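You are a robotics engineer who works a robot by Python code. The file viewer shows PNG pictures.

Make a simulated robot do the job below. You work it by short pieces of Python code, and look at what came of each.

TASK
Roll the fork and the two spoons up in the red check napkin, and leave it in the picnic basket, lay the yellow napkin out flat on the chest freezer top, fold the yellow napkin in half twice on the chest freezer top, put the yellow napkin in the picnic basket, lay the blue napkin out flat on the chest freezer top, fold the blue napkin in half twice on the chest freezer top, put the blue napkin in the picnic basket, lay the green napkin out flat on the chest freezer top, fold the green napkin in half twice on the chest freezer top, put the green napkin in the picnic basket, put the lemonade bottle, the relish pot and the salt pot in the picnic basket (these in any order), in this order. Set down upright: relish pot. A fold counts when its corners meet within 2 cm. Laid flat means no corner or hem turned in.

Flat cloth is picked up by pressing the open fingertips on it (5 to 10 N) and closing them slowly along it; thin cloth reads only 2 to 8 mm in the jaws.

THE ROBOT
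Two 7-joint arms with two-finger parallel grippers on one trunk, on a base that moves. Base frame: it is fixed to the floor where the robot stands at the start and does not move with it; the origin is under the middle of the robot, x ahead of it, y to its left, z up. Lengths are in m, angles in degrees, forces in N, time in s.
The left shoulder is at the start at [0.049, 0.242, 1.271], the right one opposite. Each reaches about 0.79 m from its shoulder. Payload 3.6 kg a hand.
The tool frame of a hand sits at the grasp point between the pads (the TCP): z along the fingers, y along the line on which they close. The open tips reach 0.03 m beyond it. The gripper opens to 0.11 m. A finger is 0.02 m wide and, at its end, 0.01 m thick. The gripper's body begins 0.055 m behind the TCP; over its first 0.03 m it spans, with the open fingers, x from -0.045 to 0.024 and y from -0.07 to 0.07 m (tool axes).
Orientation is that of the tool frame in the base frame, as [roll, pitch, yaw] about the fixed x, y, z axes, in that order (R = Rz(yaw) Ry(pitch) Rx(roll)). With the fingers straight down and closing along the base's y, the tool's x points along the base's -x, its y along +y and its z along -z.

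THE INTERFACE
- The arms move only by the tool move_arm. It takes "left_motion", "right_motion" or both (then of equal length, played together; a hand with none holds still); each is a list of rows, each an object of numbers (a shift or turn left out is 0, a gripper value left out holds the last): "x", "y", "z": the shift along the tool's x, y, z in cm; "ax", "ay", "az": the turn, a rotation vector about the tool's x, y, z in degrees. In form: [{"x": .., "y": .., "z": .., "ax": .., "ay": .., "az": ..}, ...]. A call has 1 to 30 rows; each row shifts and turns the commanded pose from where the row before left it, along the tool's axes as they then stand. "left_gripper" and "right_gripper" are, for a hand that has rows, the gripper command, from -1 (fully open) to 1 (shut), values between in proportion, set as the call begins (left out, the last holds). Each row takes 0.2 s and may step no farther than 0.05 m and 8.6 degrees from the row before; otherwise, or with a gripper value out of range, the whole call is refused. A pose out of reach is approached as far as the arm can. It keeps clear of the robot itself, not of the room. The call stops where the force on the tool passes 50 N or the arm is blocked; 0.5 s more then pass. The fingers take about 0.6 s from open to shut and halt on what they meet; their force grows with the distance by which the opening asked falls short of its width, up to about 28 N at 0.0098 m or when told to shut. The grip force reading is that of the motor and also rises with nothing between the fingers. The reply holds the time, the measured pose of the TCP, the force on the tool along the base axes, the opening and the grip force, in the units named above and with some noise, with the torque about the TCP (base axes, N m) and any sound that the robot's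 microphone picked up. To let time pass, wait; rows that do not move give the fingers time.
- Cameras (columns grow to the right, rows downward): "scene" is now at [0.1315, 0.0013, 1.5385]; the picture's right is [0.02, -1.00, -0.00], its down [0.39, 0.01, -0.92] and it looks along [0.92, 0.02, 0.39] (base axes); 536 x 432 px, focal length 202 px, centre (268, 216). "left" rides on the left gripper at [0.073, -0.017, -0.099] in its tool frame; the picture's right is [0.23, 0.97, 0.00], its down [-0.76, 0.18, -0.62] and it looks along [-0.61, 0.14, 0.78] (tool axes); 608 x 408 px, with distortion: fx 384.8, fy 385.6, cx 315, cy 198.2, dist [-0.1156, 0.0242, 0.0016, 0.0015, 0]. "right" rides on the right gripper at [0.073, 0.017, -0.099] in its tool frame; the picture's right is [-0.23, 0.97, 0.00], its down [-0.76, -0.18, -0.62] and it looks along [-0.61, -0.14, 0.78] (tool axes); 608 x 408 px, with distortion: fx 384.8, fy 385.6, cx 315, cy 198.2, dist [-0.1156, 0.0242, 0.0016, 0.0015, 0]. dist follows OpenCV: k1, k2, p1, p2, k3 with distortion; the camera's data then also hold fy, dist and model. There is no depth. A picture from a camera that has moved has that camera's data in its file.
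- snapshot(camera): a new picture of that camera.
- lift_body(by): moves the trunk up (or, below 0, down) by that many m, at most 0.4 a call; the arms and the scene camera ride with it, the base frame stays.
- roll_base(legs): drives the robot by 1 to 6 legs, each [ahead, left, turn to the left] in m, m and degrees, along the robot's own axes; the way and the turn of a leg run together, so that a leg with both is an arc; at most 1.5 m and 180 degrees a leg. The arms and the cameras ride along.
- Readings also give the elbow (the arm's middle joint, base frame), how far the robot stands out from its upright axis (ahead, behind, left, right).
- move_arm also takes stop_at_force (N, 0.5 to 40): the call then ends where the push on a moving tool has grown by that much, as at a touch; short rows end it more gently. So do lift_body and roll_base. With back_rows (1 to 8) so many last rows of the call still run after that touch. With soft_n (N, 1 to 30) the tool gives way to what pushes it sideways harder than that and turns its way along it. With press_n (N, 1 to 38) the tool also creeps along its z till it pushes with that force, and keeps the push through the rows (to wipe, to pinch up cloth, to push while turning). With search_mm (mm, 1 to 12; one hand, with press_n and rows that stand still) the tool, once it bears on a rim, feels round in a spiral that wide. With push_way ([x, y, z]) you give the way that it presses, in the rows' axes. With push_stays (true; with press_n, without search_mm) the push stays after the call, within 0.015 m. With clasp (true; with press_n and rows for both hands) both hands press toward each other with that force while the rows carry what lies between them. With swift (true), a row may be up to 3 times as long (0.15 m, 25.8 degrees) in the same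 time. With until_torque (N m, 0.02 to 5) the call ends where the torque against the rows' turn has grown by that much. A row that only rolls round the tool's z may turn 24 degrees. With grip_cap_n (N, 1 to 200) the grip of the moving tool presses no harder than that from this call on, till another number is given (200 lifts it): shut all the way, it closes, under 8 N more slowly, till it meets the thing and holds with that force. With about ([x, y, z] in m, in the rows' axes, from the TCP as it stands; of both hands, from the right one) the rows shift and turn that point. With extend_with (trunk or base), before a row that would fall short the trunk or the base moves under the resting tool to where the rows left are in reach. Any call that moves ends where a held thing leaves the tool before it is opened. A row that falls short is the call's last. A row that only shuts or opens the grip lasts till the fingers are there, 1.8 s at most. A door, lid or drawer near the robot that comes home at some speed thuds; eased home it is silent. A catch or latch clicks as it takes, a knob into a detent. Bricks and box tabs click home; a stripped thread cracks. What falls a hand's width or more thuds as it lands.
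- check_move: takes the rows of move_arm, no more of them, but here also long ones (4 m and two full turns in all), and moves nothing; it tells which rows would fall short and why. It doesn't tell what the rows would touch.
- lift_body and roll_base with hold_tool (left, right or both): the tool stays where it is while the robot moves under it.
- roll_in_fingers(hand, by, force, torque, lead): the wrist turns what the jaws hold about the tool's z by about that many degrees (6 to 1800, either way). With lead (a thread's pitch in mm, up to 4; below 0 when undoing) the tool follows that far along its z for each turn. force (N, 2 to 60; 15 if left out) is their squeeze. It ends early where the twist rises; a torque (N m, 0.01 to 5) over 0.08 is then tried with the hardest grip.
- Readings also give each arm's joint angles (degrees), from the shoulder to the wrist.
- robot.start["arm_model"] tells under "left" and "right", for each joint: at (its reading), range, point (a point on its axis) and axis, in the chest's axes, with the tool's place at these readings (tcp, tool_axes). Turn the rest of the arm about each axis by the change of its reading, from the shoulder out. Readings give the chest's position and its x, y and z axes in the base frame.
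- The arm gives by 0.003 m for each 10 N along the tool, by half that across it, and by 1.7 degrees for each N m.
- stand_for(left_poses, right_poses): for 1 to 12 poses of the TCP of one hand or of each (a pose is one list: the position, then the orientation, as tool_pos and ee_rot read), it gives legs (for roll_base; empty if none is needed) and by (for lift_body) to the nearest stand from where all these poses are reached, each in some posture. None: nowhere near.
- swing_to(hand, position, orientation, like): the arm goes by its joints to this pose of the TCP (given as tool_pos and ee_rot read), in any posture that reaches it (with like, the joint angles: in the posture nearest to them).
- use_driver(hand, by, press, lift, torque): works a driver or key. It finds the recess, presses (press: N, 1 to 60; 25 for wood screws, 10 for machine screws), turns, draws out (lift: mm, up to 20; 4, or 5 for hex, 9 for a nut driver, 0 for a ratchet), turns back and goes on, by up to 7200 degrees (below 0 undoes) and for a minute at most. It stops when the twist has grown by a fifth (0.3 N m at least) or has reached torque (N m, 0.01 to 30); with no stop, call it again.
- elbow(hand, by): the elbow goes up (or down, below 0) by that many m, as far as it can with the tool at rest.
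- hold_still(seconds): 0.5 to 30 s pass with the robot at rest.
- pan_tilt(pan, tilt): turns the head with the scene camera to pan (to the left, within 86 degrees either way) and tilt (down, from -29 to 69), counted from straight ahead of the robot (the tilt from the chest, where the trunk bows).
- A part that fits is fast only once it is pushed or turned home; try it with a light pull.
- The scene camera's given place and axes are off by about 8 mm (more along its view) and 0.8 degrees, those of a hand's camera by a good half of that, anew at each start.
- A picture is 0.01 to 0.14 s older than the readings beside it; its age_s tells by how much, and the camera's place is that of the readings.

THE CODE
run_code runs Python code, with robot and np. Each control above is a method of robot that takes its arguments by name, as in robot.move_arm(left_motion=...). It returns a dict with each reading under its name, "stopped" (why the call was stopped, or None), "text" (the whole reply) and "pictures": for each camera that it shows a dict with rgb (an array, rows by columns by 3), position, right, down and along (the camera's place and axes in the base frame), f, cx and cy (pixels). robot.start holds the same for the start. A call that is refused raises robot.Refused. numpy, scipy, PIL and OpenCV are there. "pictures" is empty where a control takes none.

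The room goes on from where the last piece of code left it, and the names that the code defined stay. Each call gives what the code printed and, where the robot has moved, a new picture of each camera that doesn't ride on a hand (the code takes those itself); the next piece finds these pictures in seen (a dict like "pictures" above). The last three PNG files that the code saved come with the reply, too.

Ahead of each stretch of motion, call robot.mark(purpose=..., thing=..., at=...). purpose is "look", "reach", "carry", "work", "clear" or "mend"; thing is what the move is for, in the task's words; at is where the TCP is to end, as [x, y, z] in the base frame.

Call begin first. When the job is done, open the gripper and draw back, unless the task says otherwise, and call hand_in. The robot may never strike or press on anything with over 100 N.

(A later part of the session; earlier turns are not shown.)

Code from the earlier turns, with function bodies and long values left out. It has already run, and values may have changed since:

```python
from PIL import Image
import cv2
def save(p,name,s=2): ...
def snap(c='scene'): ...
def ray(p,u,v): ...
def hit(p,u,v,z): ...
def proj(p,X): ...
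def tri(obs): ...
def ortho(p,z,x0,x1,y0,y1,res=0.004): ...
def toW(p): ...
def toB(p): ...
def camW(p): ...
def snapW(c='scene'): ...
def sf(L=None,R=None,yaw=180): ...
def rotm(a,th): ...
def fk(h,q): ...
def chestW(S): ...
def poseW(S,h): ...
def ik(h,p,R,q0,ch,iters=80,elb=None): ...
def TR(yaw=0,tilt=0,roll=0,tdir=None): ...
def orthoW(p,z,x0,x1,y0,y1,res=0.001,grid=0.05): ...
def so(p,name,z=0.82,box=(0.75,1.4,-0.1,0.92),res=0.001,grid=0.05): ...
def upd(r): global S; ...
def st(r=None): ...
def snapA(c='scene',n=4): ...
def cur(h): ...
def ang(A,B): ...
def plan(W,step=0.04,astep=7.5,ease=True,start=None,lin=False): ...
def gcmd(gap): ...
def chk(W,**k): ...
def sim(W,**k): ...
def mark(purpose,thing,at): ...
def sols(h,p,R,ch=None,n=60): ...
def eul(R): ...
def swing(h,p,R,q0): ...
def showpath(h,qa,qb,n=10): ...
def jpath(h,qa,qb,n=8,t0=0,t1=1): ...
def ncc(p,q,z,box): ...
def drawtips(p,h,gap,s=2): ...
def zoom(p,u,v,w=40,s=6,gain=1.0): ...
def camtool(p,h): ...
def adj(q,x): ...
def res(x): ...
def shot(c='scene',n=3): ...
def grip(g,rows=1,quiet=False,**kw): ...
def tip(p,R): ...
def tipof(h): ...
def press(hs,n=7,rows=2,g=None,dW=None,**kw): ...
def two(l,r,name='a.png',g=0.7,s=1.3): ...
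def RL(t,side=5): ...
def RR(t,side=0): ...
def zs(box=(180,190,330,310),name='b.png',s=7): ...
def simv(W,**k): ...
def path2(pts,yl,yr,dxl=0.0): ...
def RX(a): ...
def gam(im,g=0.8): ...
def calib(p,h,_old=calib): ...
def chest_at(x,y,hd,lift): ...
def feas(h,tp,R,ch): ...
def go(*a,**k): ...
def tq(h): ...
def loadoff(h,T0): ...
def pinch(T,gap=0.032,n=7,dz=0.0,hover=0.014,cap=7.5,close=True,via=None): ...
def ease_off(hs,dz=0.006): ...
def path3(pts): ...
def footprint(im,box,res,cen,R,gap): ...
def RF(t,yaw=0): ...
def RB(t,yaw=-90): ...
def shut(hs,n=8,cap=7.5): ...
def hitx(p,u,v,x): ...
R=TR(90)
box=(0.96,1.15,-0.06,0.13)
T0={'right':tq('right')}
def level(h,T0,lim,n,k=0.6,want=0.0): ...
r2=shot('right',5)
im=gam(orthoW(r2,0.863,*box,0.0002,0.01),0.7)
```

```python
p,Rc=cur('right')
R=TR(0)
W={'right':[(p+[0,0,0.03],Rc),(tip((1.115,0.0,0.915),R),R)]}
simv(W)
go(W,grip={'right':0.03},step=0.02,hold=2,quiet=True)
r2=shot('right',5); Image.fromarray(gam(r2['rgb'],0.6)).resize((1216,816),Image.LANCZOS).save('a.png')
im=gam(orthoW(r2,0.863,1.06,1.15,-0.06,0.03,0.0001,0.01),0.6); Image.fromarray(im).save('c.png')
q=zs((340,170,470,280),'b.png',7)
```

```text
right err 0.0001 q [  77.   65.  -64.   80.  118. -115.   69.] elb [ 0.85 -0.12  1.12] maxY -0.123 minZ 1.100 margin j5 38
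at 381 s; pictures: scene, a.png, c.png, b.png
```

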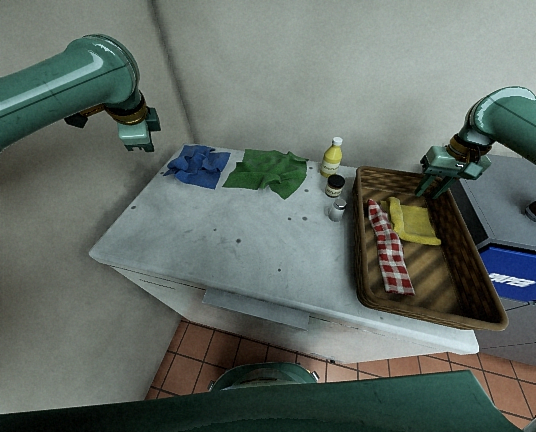

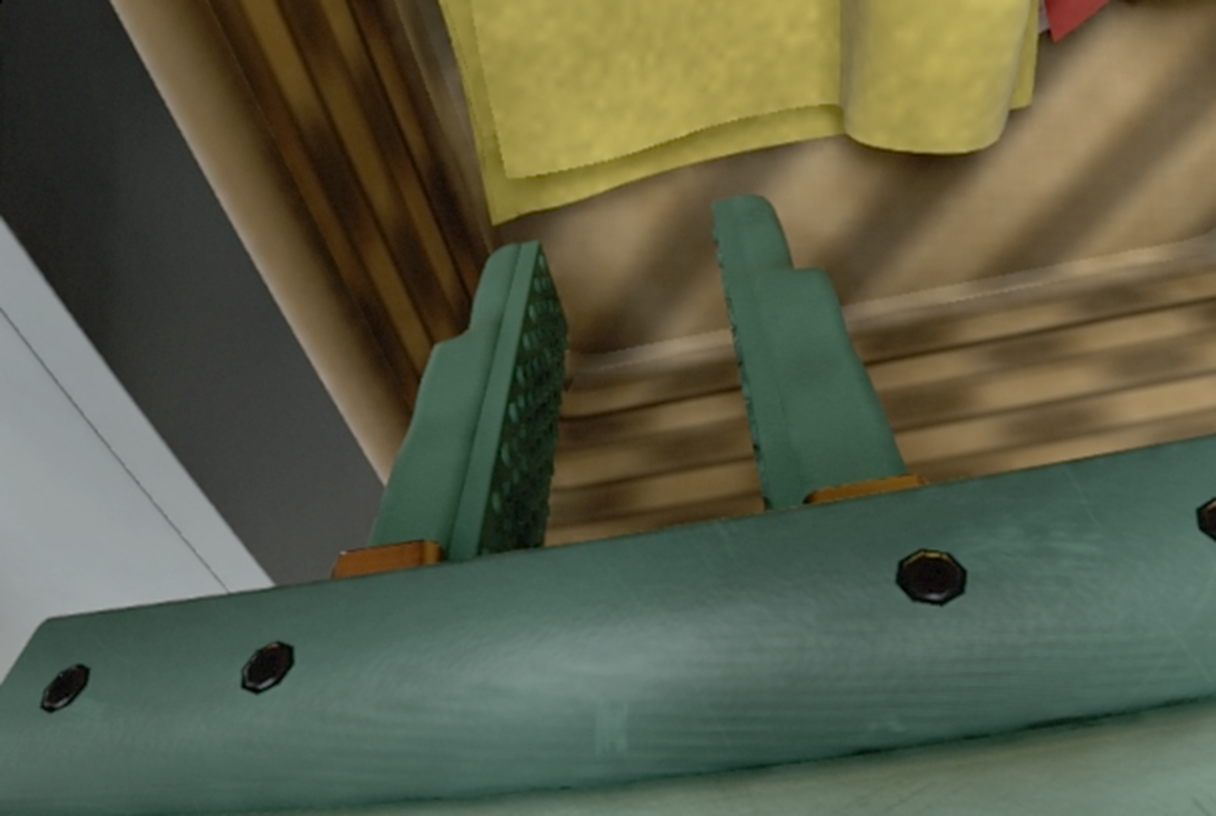

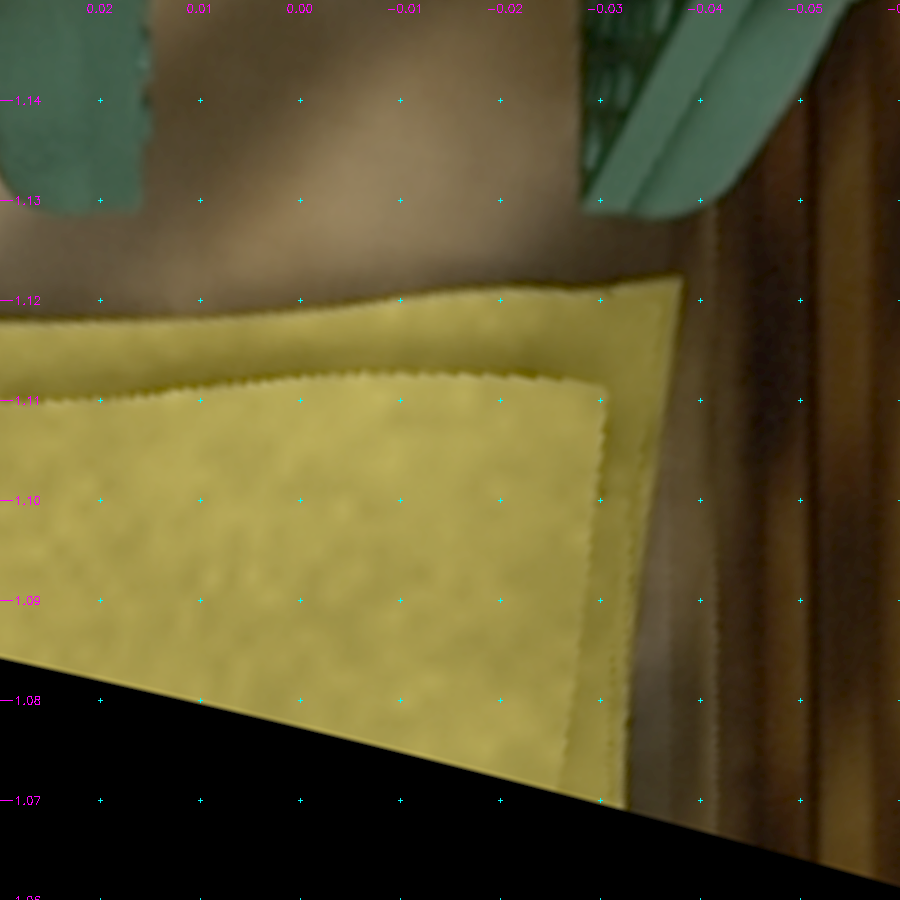

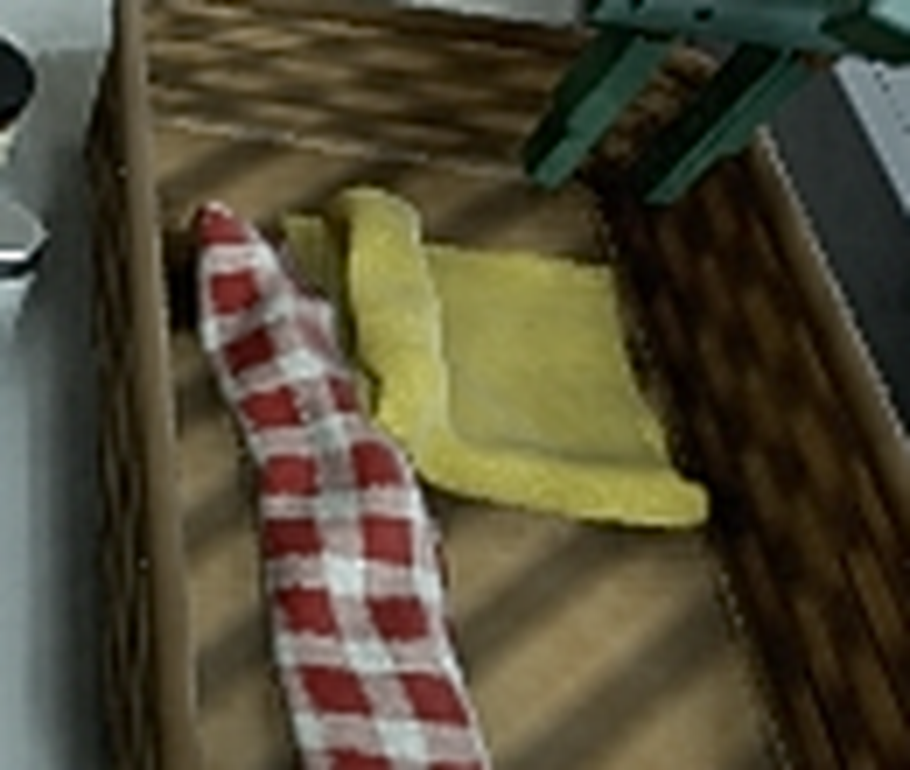

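```python
r3=shot('right',16)
im=orthoW(r3,0.863,1.085,1.13,-0.05,-0.015,0.00005,0).astype(float)
g=im[:,:,:2].mean(2); g=cv2.GaussianBlur(g,(0,0),3); hp=g-cv2.GaussianBlur(g,(0,0),25)
o=np.clip(128+hp*14,0,255).astype(np.uint8); o=cv2.cvtColor(o,cv2.COLOR_GRAY2RGB)
for x in np.arange(1.09,1.13,0.005): rr=int((1.13-x)/0.00005); cv2.line(o,(0,rr),(15,rr),(255,0,0),1); cv2.putText(o,'%.3f'%x,(18,rr+4),0,0.45,(255,0,0),1)
Image.fromarray(o).save('c.png')
```

```text
at 381 s; pictures: c.png
```

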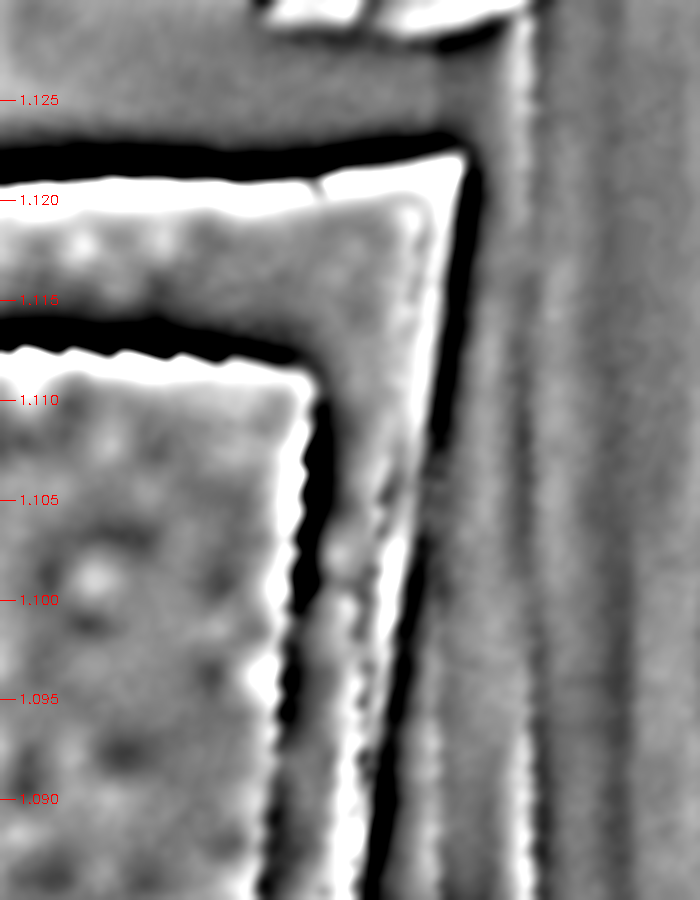

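```python
R=RF(3)
mark('mend','yellow napkin',tip((1.068,-0.0245,0.862),R))
go({'right':[(tip((1.057,-0.0245,0.885),R),R),(tip((1.057,-0.0245,0.868),R),R)]},grip={'right':0.0},step=0.02,hold=1,quiet=True)
press(['right'],4,rows=4)
r2=shot('right',5); Image.fromarray(gam(r2['rgb'],0.6)).resize((1216,816),Image.LANCZOS).save('b.png')
press(['right'],4,rows=3,dW=[0.012,0,0])
r2=shot('right',5); Image.fromarray(gam(r2['rgb'],0.6)).resize((1216,816),Image.LANCZOS).save('a.png')
im=gam(orthoW(r2,0.863,1.02,1.15,-0.06,0.03,0.00014,0.01),0.6); Image.fromarray(im).save('c.png')
```

```text
press [('right', array([ 1.0573, -0.025 ,  0.8627]), array([-0.4, -0. ,  1.8]), 0.0, 16.1)] None 384.1
press [('right', array([ 1.068 , -0.0245,  0.8622]), array([-2.1, -0. ,  3.8]), 0.0, 15.7)] None 385.1
at 385 s; pictures: scene, b.png, a.png, c.png
```

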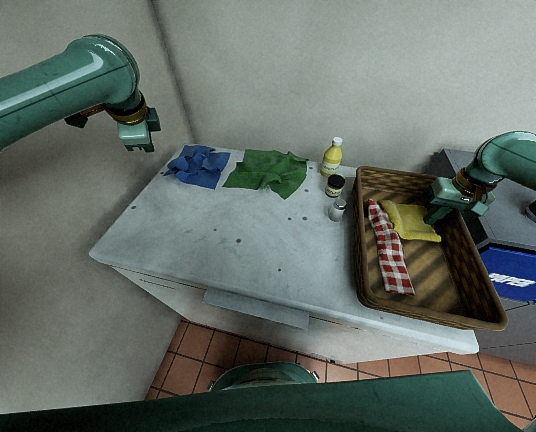

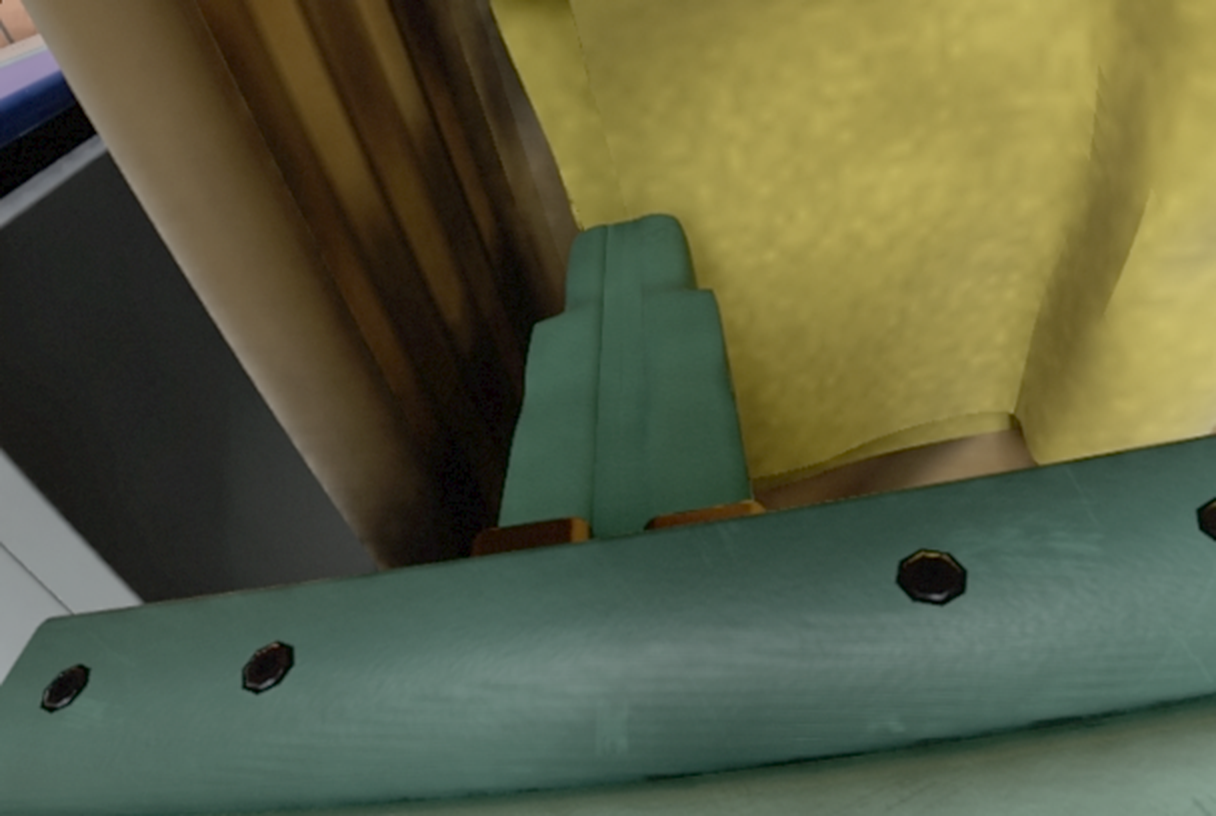

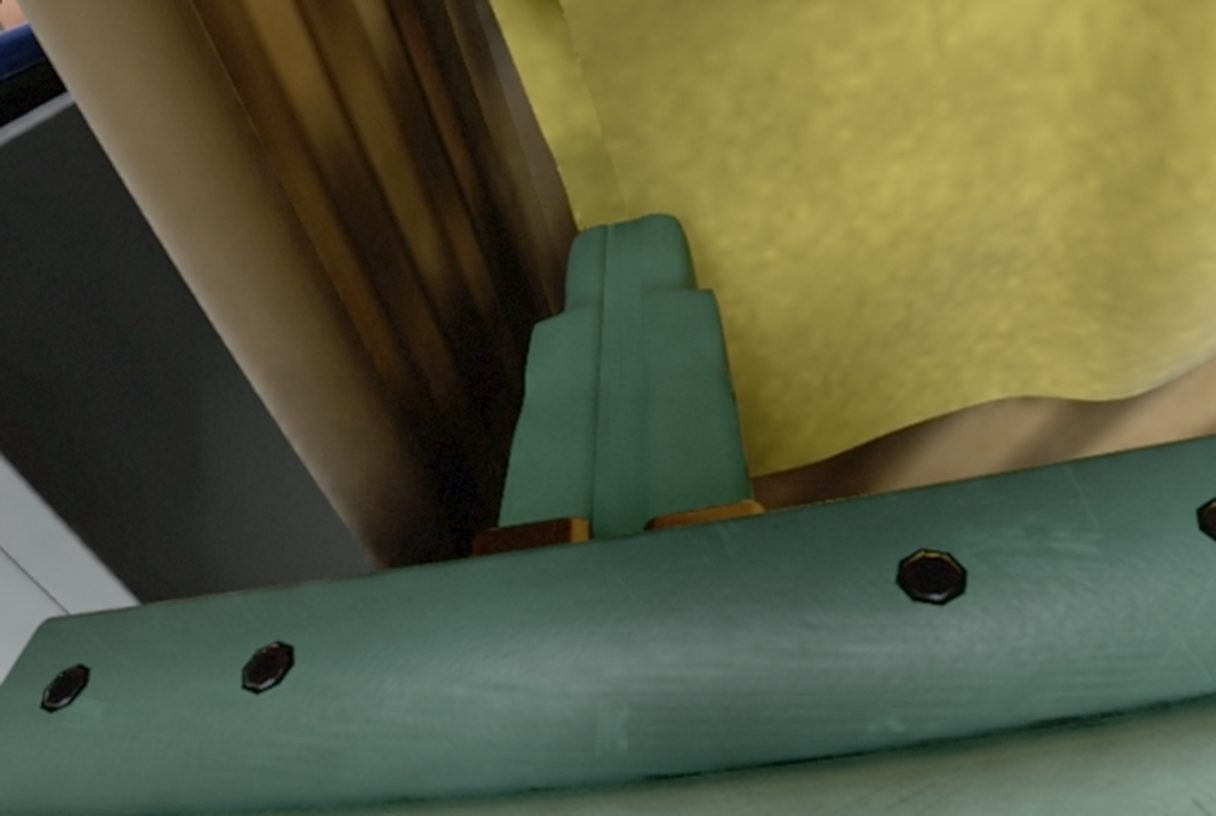

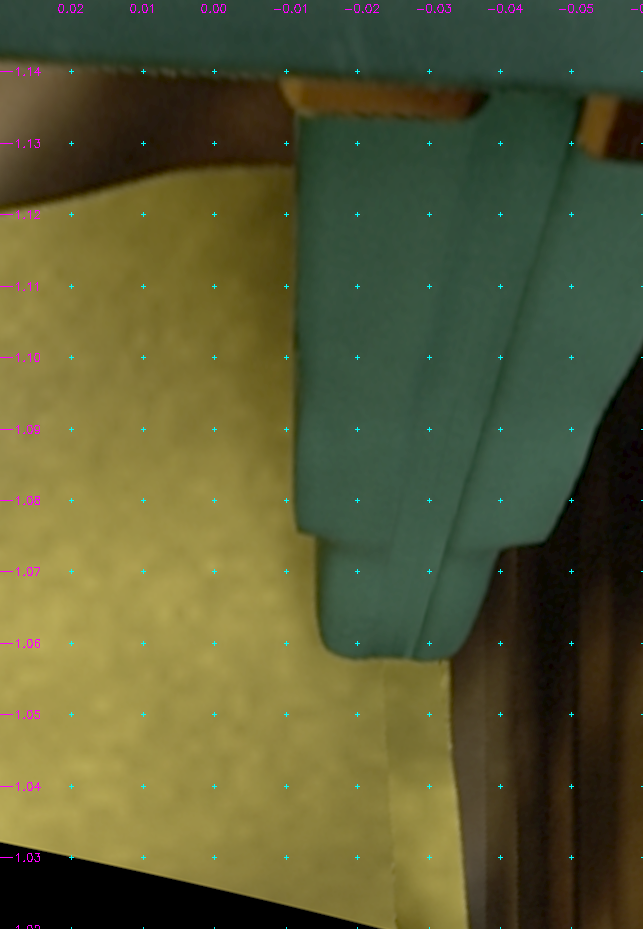

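```python
p,Rc=cur('right')
mark('clear','yellow napkin',tip((1.12,0.01,0.92),TR(0)))
go({'right':[(p+[0,0.002,0.025],Rc),(tip((1.12,0.005,0.92),TR(0)),TR(0))]},step=0.02,hold=2,quiet=True)
r3=shot('right',12); Image.fromarray(gam(r3['rgb'],0.6)).resize((1216,816),Image.LANCZOS).save('a.png')
def hpass(p,z,box,res,name='c.png',k=12):
    im=orthoW(p,z,*box,res,0).astype(float)
    g=im.mean(2); g=cv2.GaussianBlur(g,(0,0),0.00012/res); hp=(g-cv2.GaussianBlur(g,(0,0),0.0012/res))/(cv2.GaussianBlur(g,(0,0),0.003/res)+10)*100
    o=np.clip(128+hp*k,0,255).astype(np.uint8); o=cv2.cvtColor(o,cv2.COLOR_GRAY2RGB)
    for x in np.arange(np.ceil(box[0]/0.01)*0.01,box[1],0.01): rr=int((box[1]-x)/res); cv2.line(o,(0,rr),(15,rr),(255,0,0),1); cv2.putText(o,'%.2f'%x,(18,rr+4),0,0.45,(255,0,0),1)
    for y in np.arange(np.ceil(box[2]/0.01)*0.01,box[3],0.01): cc=int((box[3]-y)/res); cv2.line(o,(cc,0),(cc,12),(255,0,0),1); cv2.putText(o,'%.2f'%y,(cc-18,26),0,0.45,(255,0,0),1)
    Image.fromarray(o).save(name)
hpass(r3,0.863,(1.085,1.14,-0.05,0.0),0.00007)
q=zs((340,170,470,280),'b.png',7)
```

```text
at 387 s; pictures: scene, a.png, c.png, b.png
```

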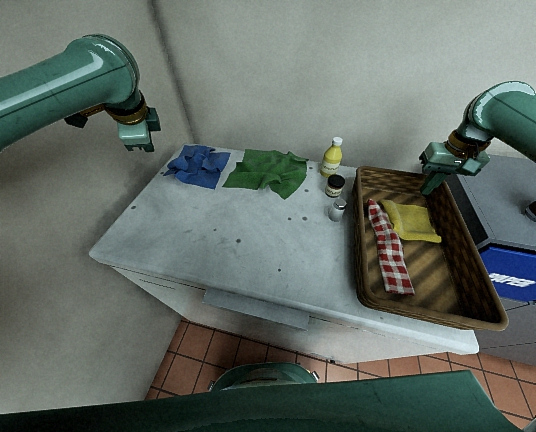

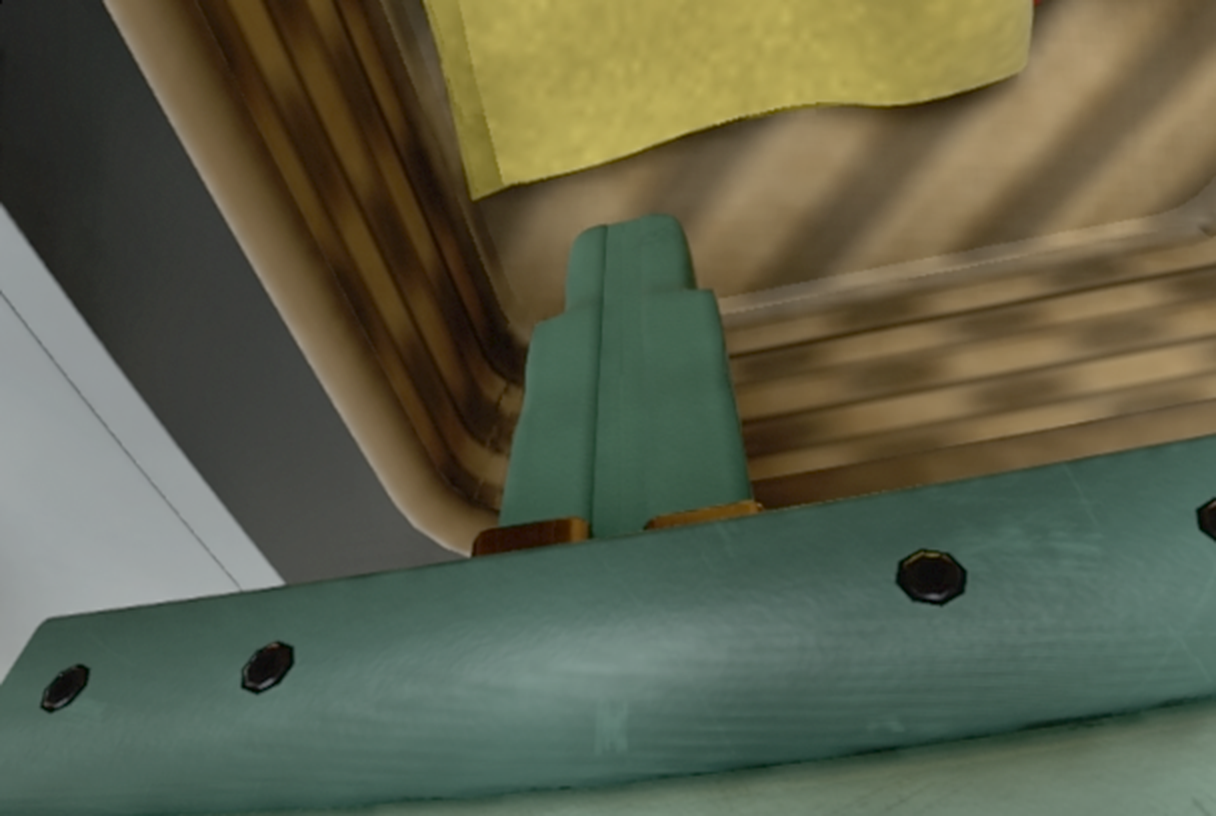

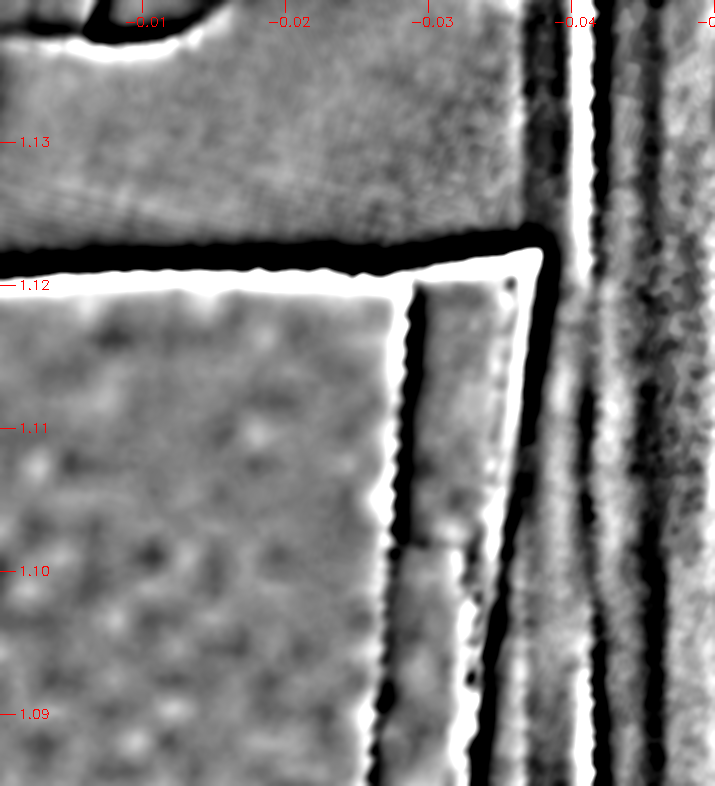

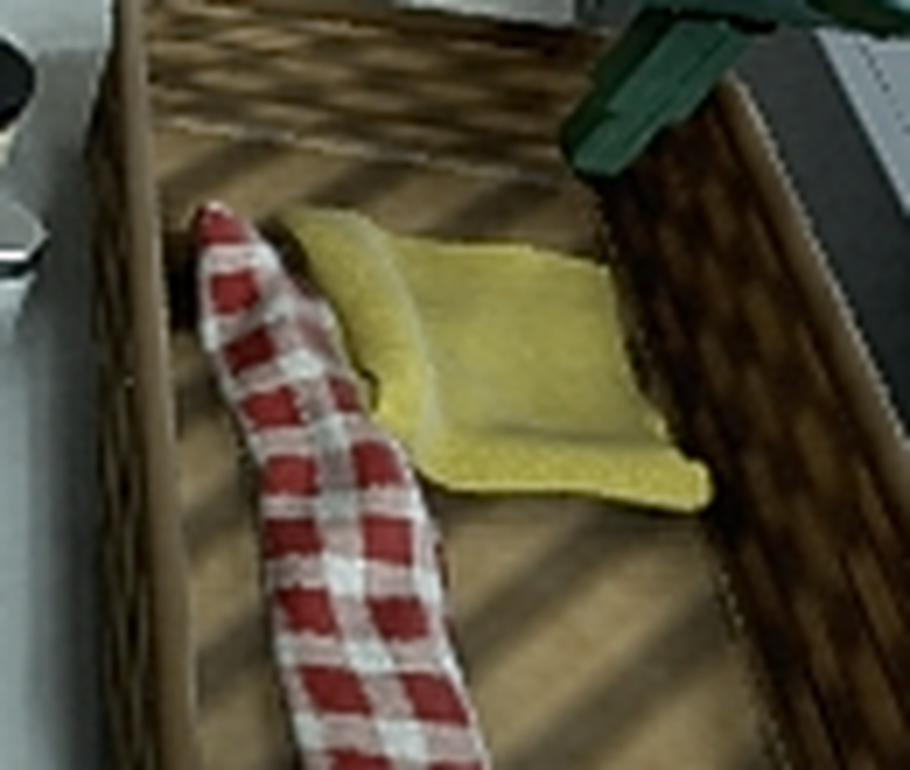

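```python
R=RF(3)
mark('mend','yellow napkin',tip((1.102,-0.0285,0.862),R))
go({'right':[(tip((1.091,-0.027,0.885),R),R),(tip((1.091,-0.0285,0.867),R),R)]},step=0.02,hold=1,quiet=True)
press(['right'],5,rows=5)
press(['right'],5,rows=3,dW=[0.011,0,0])
p,Rc=cur('right')
go({'right':[(p+[0,0.001,0.02],Rc),(tip((1.12,0.005,0.915),TR(0)),TR(0))]},step=0.02,hold=2,quiet=True)
r3=shot('right',12); Image.fromarray(gam(r3['rgb'],0.6)).resize((1216,816),Image.LANCZOS).save('a.png')
hpass(r3,0.863,(1.085,1.14,-0.05,0.0),0.00007)
```

```text
press [('right', array([ 1.0908, -0.0286,  0.8622]), array([ 0.3, -0.3,  5. ]), 0.0, 15.6)] None 389.6
press [('right', array([ 1.1018, -0.0278,  0.8618]), array([-2. ,  0.4,  4. ]), 0.0, 16.2)] None 390.7
at 392 s; pictures: scene, a.png, c.png
```

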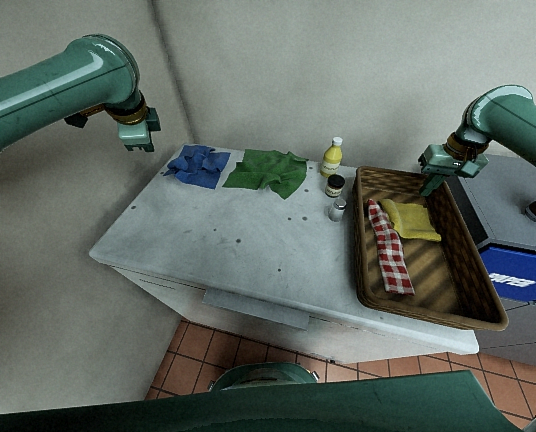

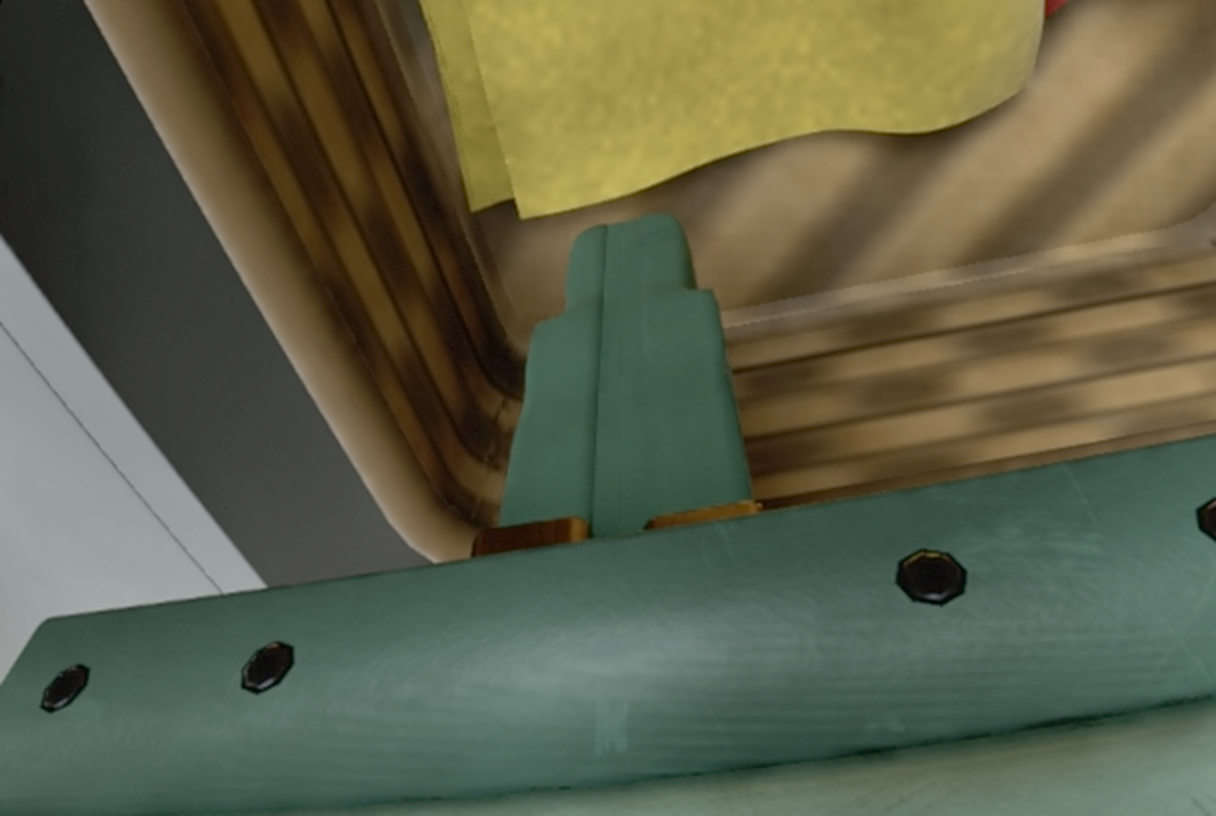

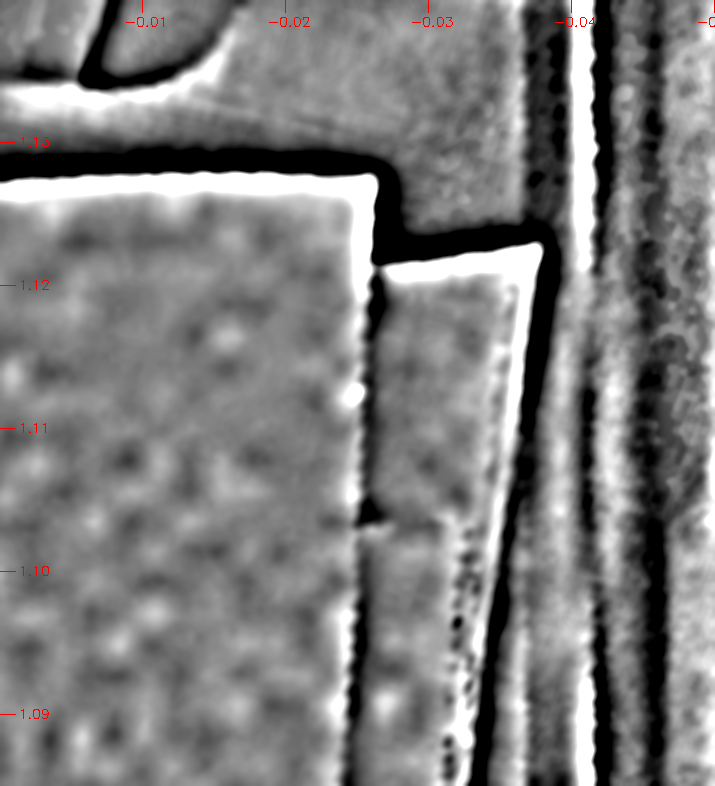

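```python
R=TR(0)
def stroke(h,xy,d,R,n=4,z0=0.867,zup=0.877,rows=3):
    p,Rc=cur(h); t=tipof(h)
    W=[]
    if t[2]<zup-0.004: W.append((p+[0,0,zup-t[2]],Rc))
    W+= [(tip((*xy,zup),R),R),(tip((*xy,z0),R),R)]
    go({h:W},step=0.02,hold=1,quiet=True)
    press([h],n,rows=4)
    press([h],n,rows=rows,dW=[d[0],d[1],0])
mark('mend','yellow napkin',tip((1.10,-0.026,0.862),R))
stroke('right',(1.105,-0.008),(-0.010,0.015),R)
p,Rc=cur('right')
go({'right':[(p+[0,0,0.015],Rc),(tip((1.088,-0.0255,0.877),R),R)]},step=0.02,hold=1,quiet=True)
r3=shot('right',8); Image.fromarray(gam(r3['rgb'],0.6)).resize((1216,816),Image.LANCZOS).save('a.png')
hpass(r3,0.863,(1.04,1.14,-0.05,0.03),0.00011)
```

```text
press [('right', array([ 1.1047, -0.0075,  0.8623]), array([ 1. , -0.8,  3.2]), 0.0, 15.0)] None 394.6
press [('right', array([1.0952, 0.0071, 0.8622]), array([ 0.6, -1.3,  3.8]), 0.0, 15.6)] None 395.6
at 397 s; pictures: scene, a.png, c.png
```

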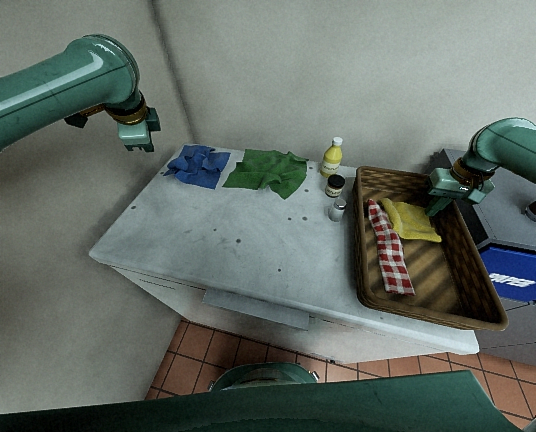

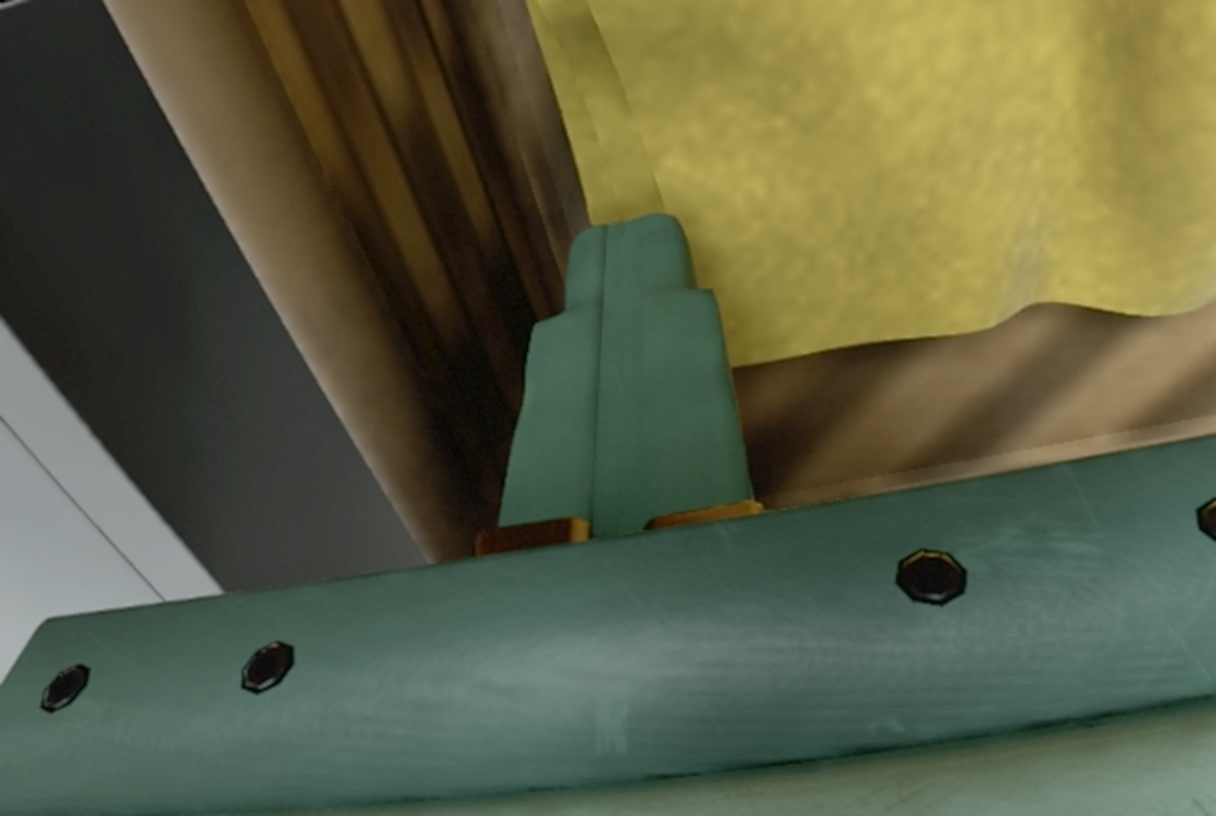

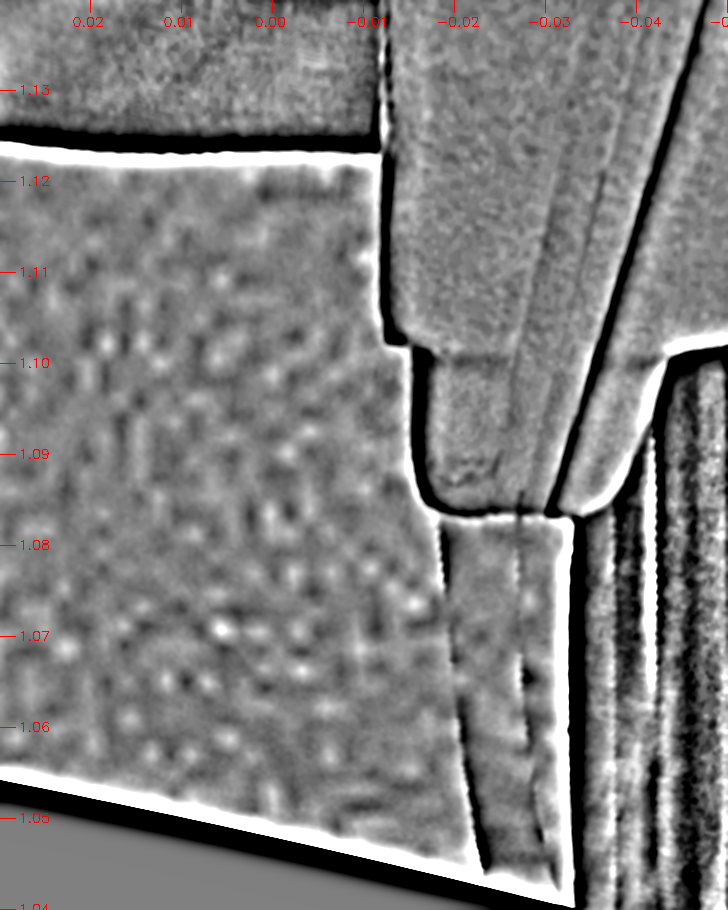

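```python
go({'right':[(tip((1.088,-0.0268,0.867),R),R)]},step=0.02,hold=1,quiet=True)
press(['right'],4,rows=4)
press(['right'],4,rows=3,dW=[0.013,-0.001,0])
p,Rc=cur('right')
go({'right':[(p+[0,0.001,0.015],Rc),(tip((1.125,0.003,0.895),TR(0)),TR(0))]},step=0.02,hold=2,quiet=True)
r3=shot('right',12); Image.fromarray(gam(r3['rgb'],0.6)).resize((1216,816),Image.LANCZOS).save('a.png')
hpass(r3,0.863,(1.085,1.14,-0.05,0.0),0.00007)
```

```text
press [('right', array([ 1.0881, -0.0268,  0.8623]), array([0.9, 0.3, 3. ]), 0.0, 15.9)] None 398.8
press [('right', array([ 1.1   , -0.0277,  0.862 ]), array([-1.5,  0. ,  3.6]), 0.0, 15.6)] None 399.8
at 401 s; pictures: scene, a.png, c.png
```

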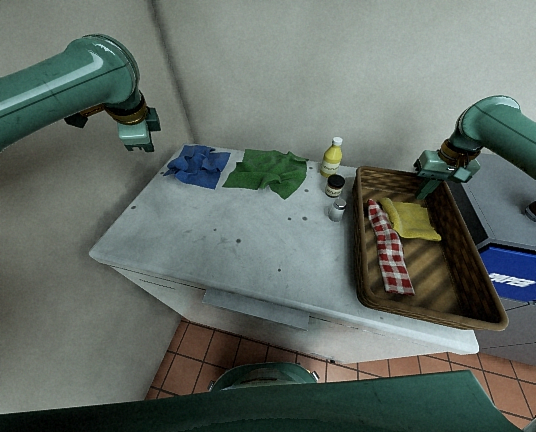

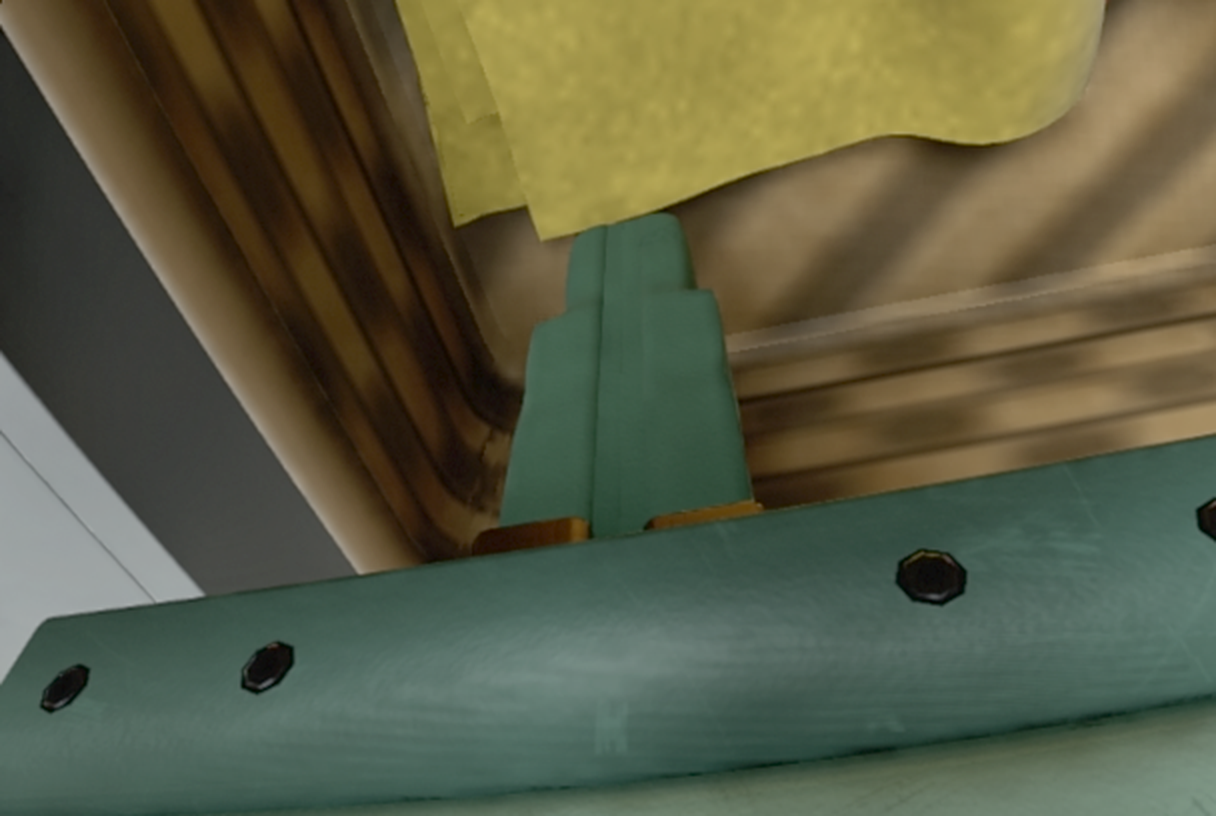

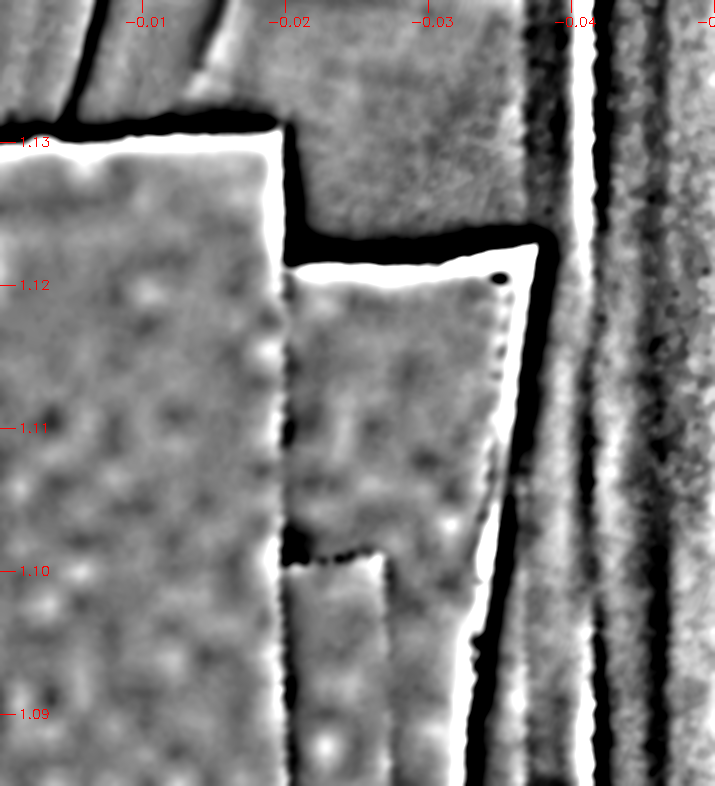

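```python
R=TR(0)
mark('mend','yellow napkin',tip((1.01,0.003,0.862),R))
stroke('right',(1.050,0.005),(-0.038,-0.003),R,n=1.5,z0=0.866,zup=0.88,rows=4)
p,Rc=cur('right')
go({'right':[(p+[0.002,0,0.025],Rc),(tip((1.075,0.0,0.90),TR(0)),TR(0)),(tip((1.125,0.003,0.895),TR(0)),TR(0))]},step=0.025,hold=2,quiet=True)
r3=shot('right',12); Image.fromarray(gam(r3['rgb'],0.6)).resize((1216,816),Image.LANCZOS).save('a.png')
hpass(r3,0.863,(1.075,1.14,-0.05,0.03),0.00009)
q=zs((340,170,470,280),'b.png',7)
```

```text
press [('right', array([1.0505, 0.0047, 0.8633]), array([-0.2,  0.2, -0.1]), 0.0, 15.5)] None 403.9
press [('right', array([1.013 , 0.0017, 0.8622]), array([1.5, 0.3, 3. ]), 0.0, 15.8)] None 405.1
at 407 s; pictures: scene, a.png, c.png, b.png
```

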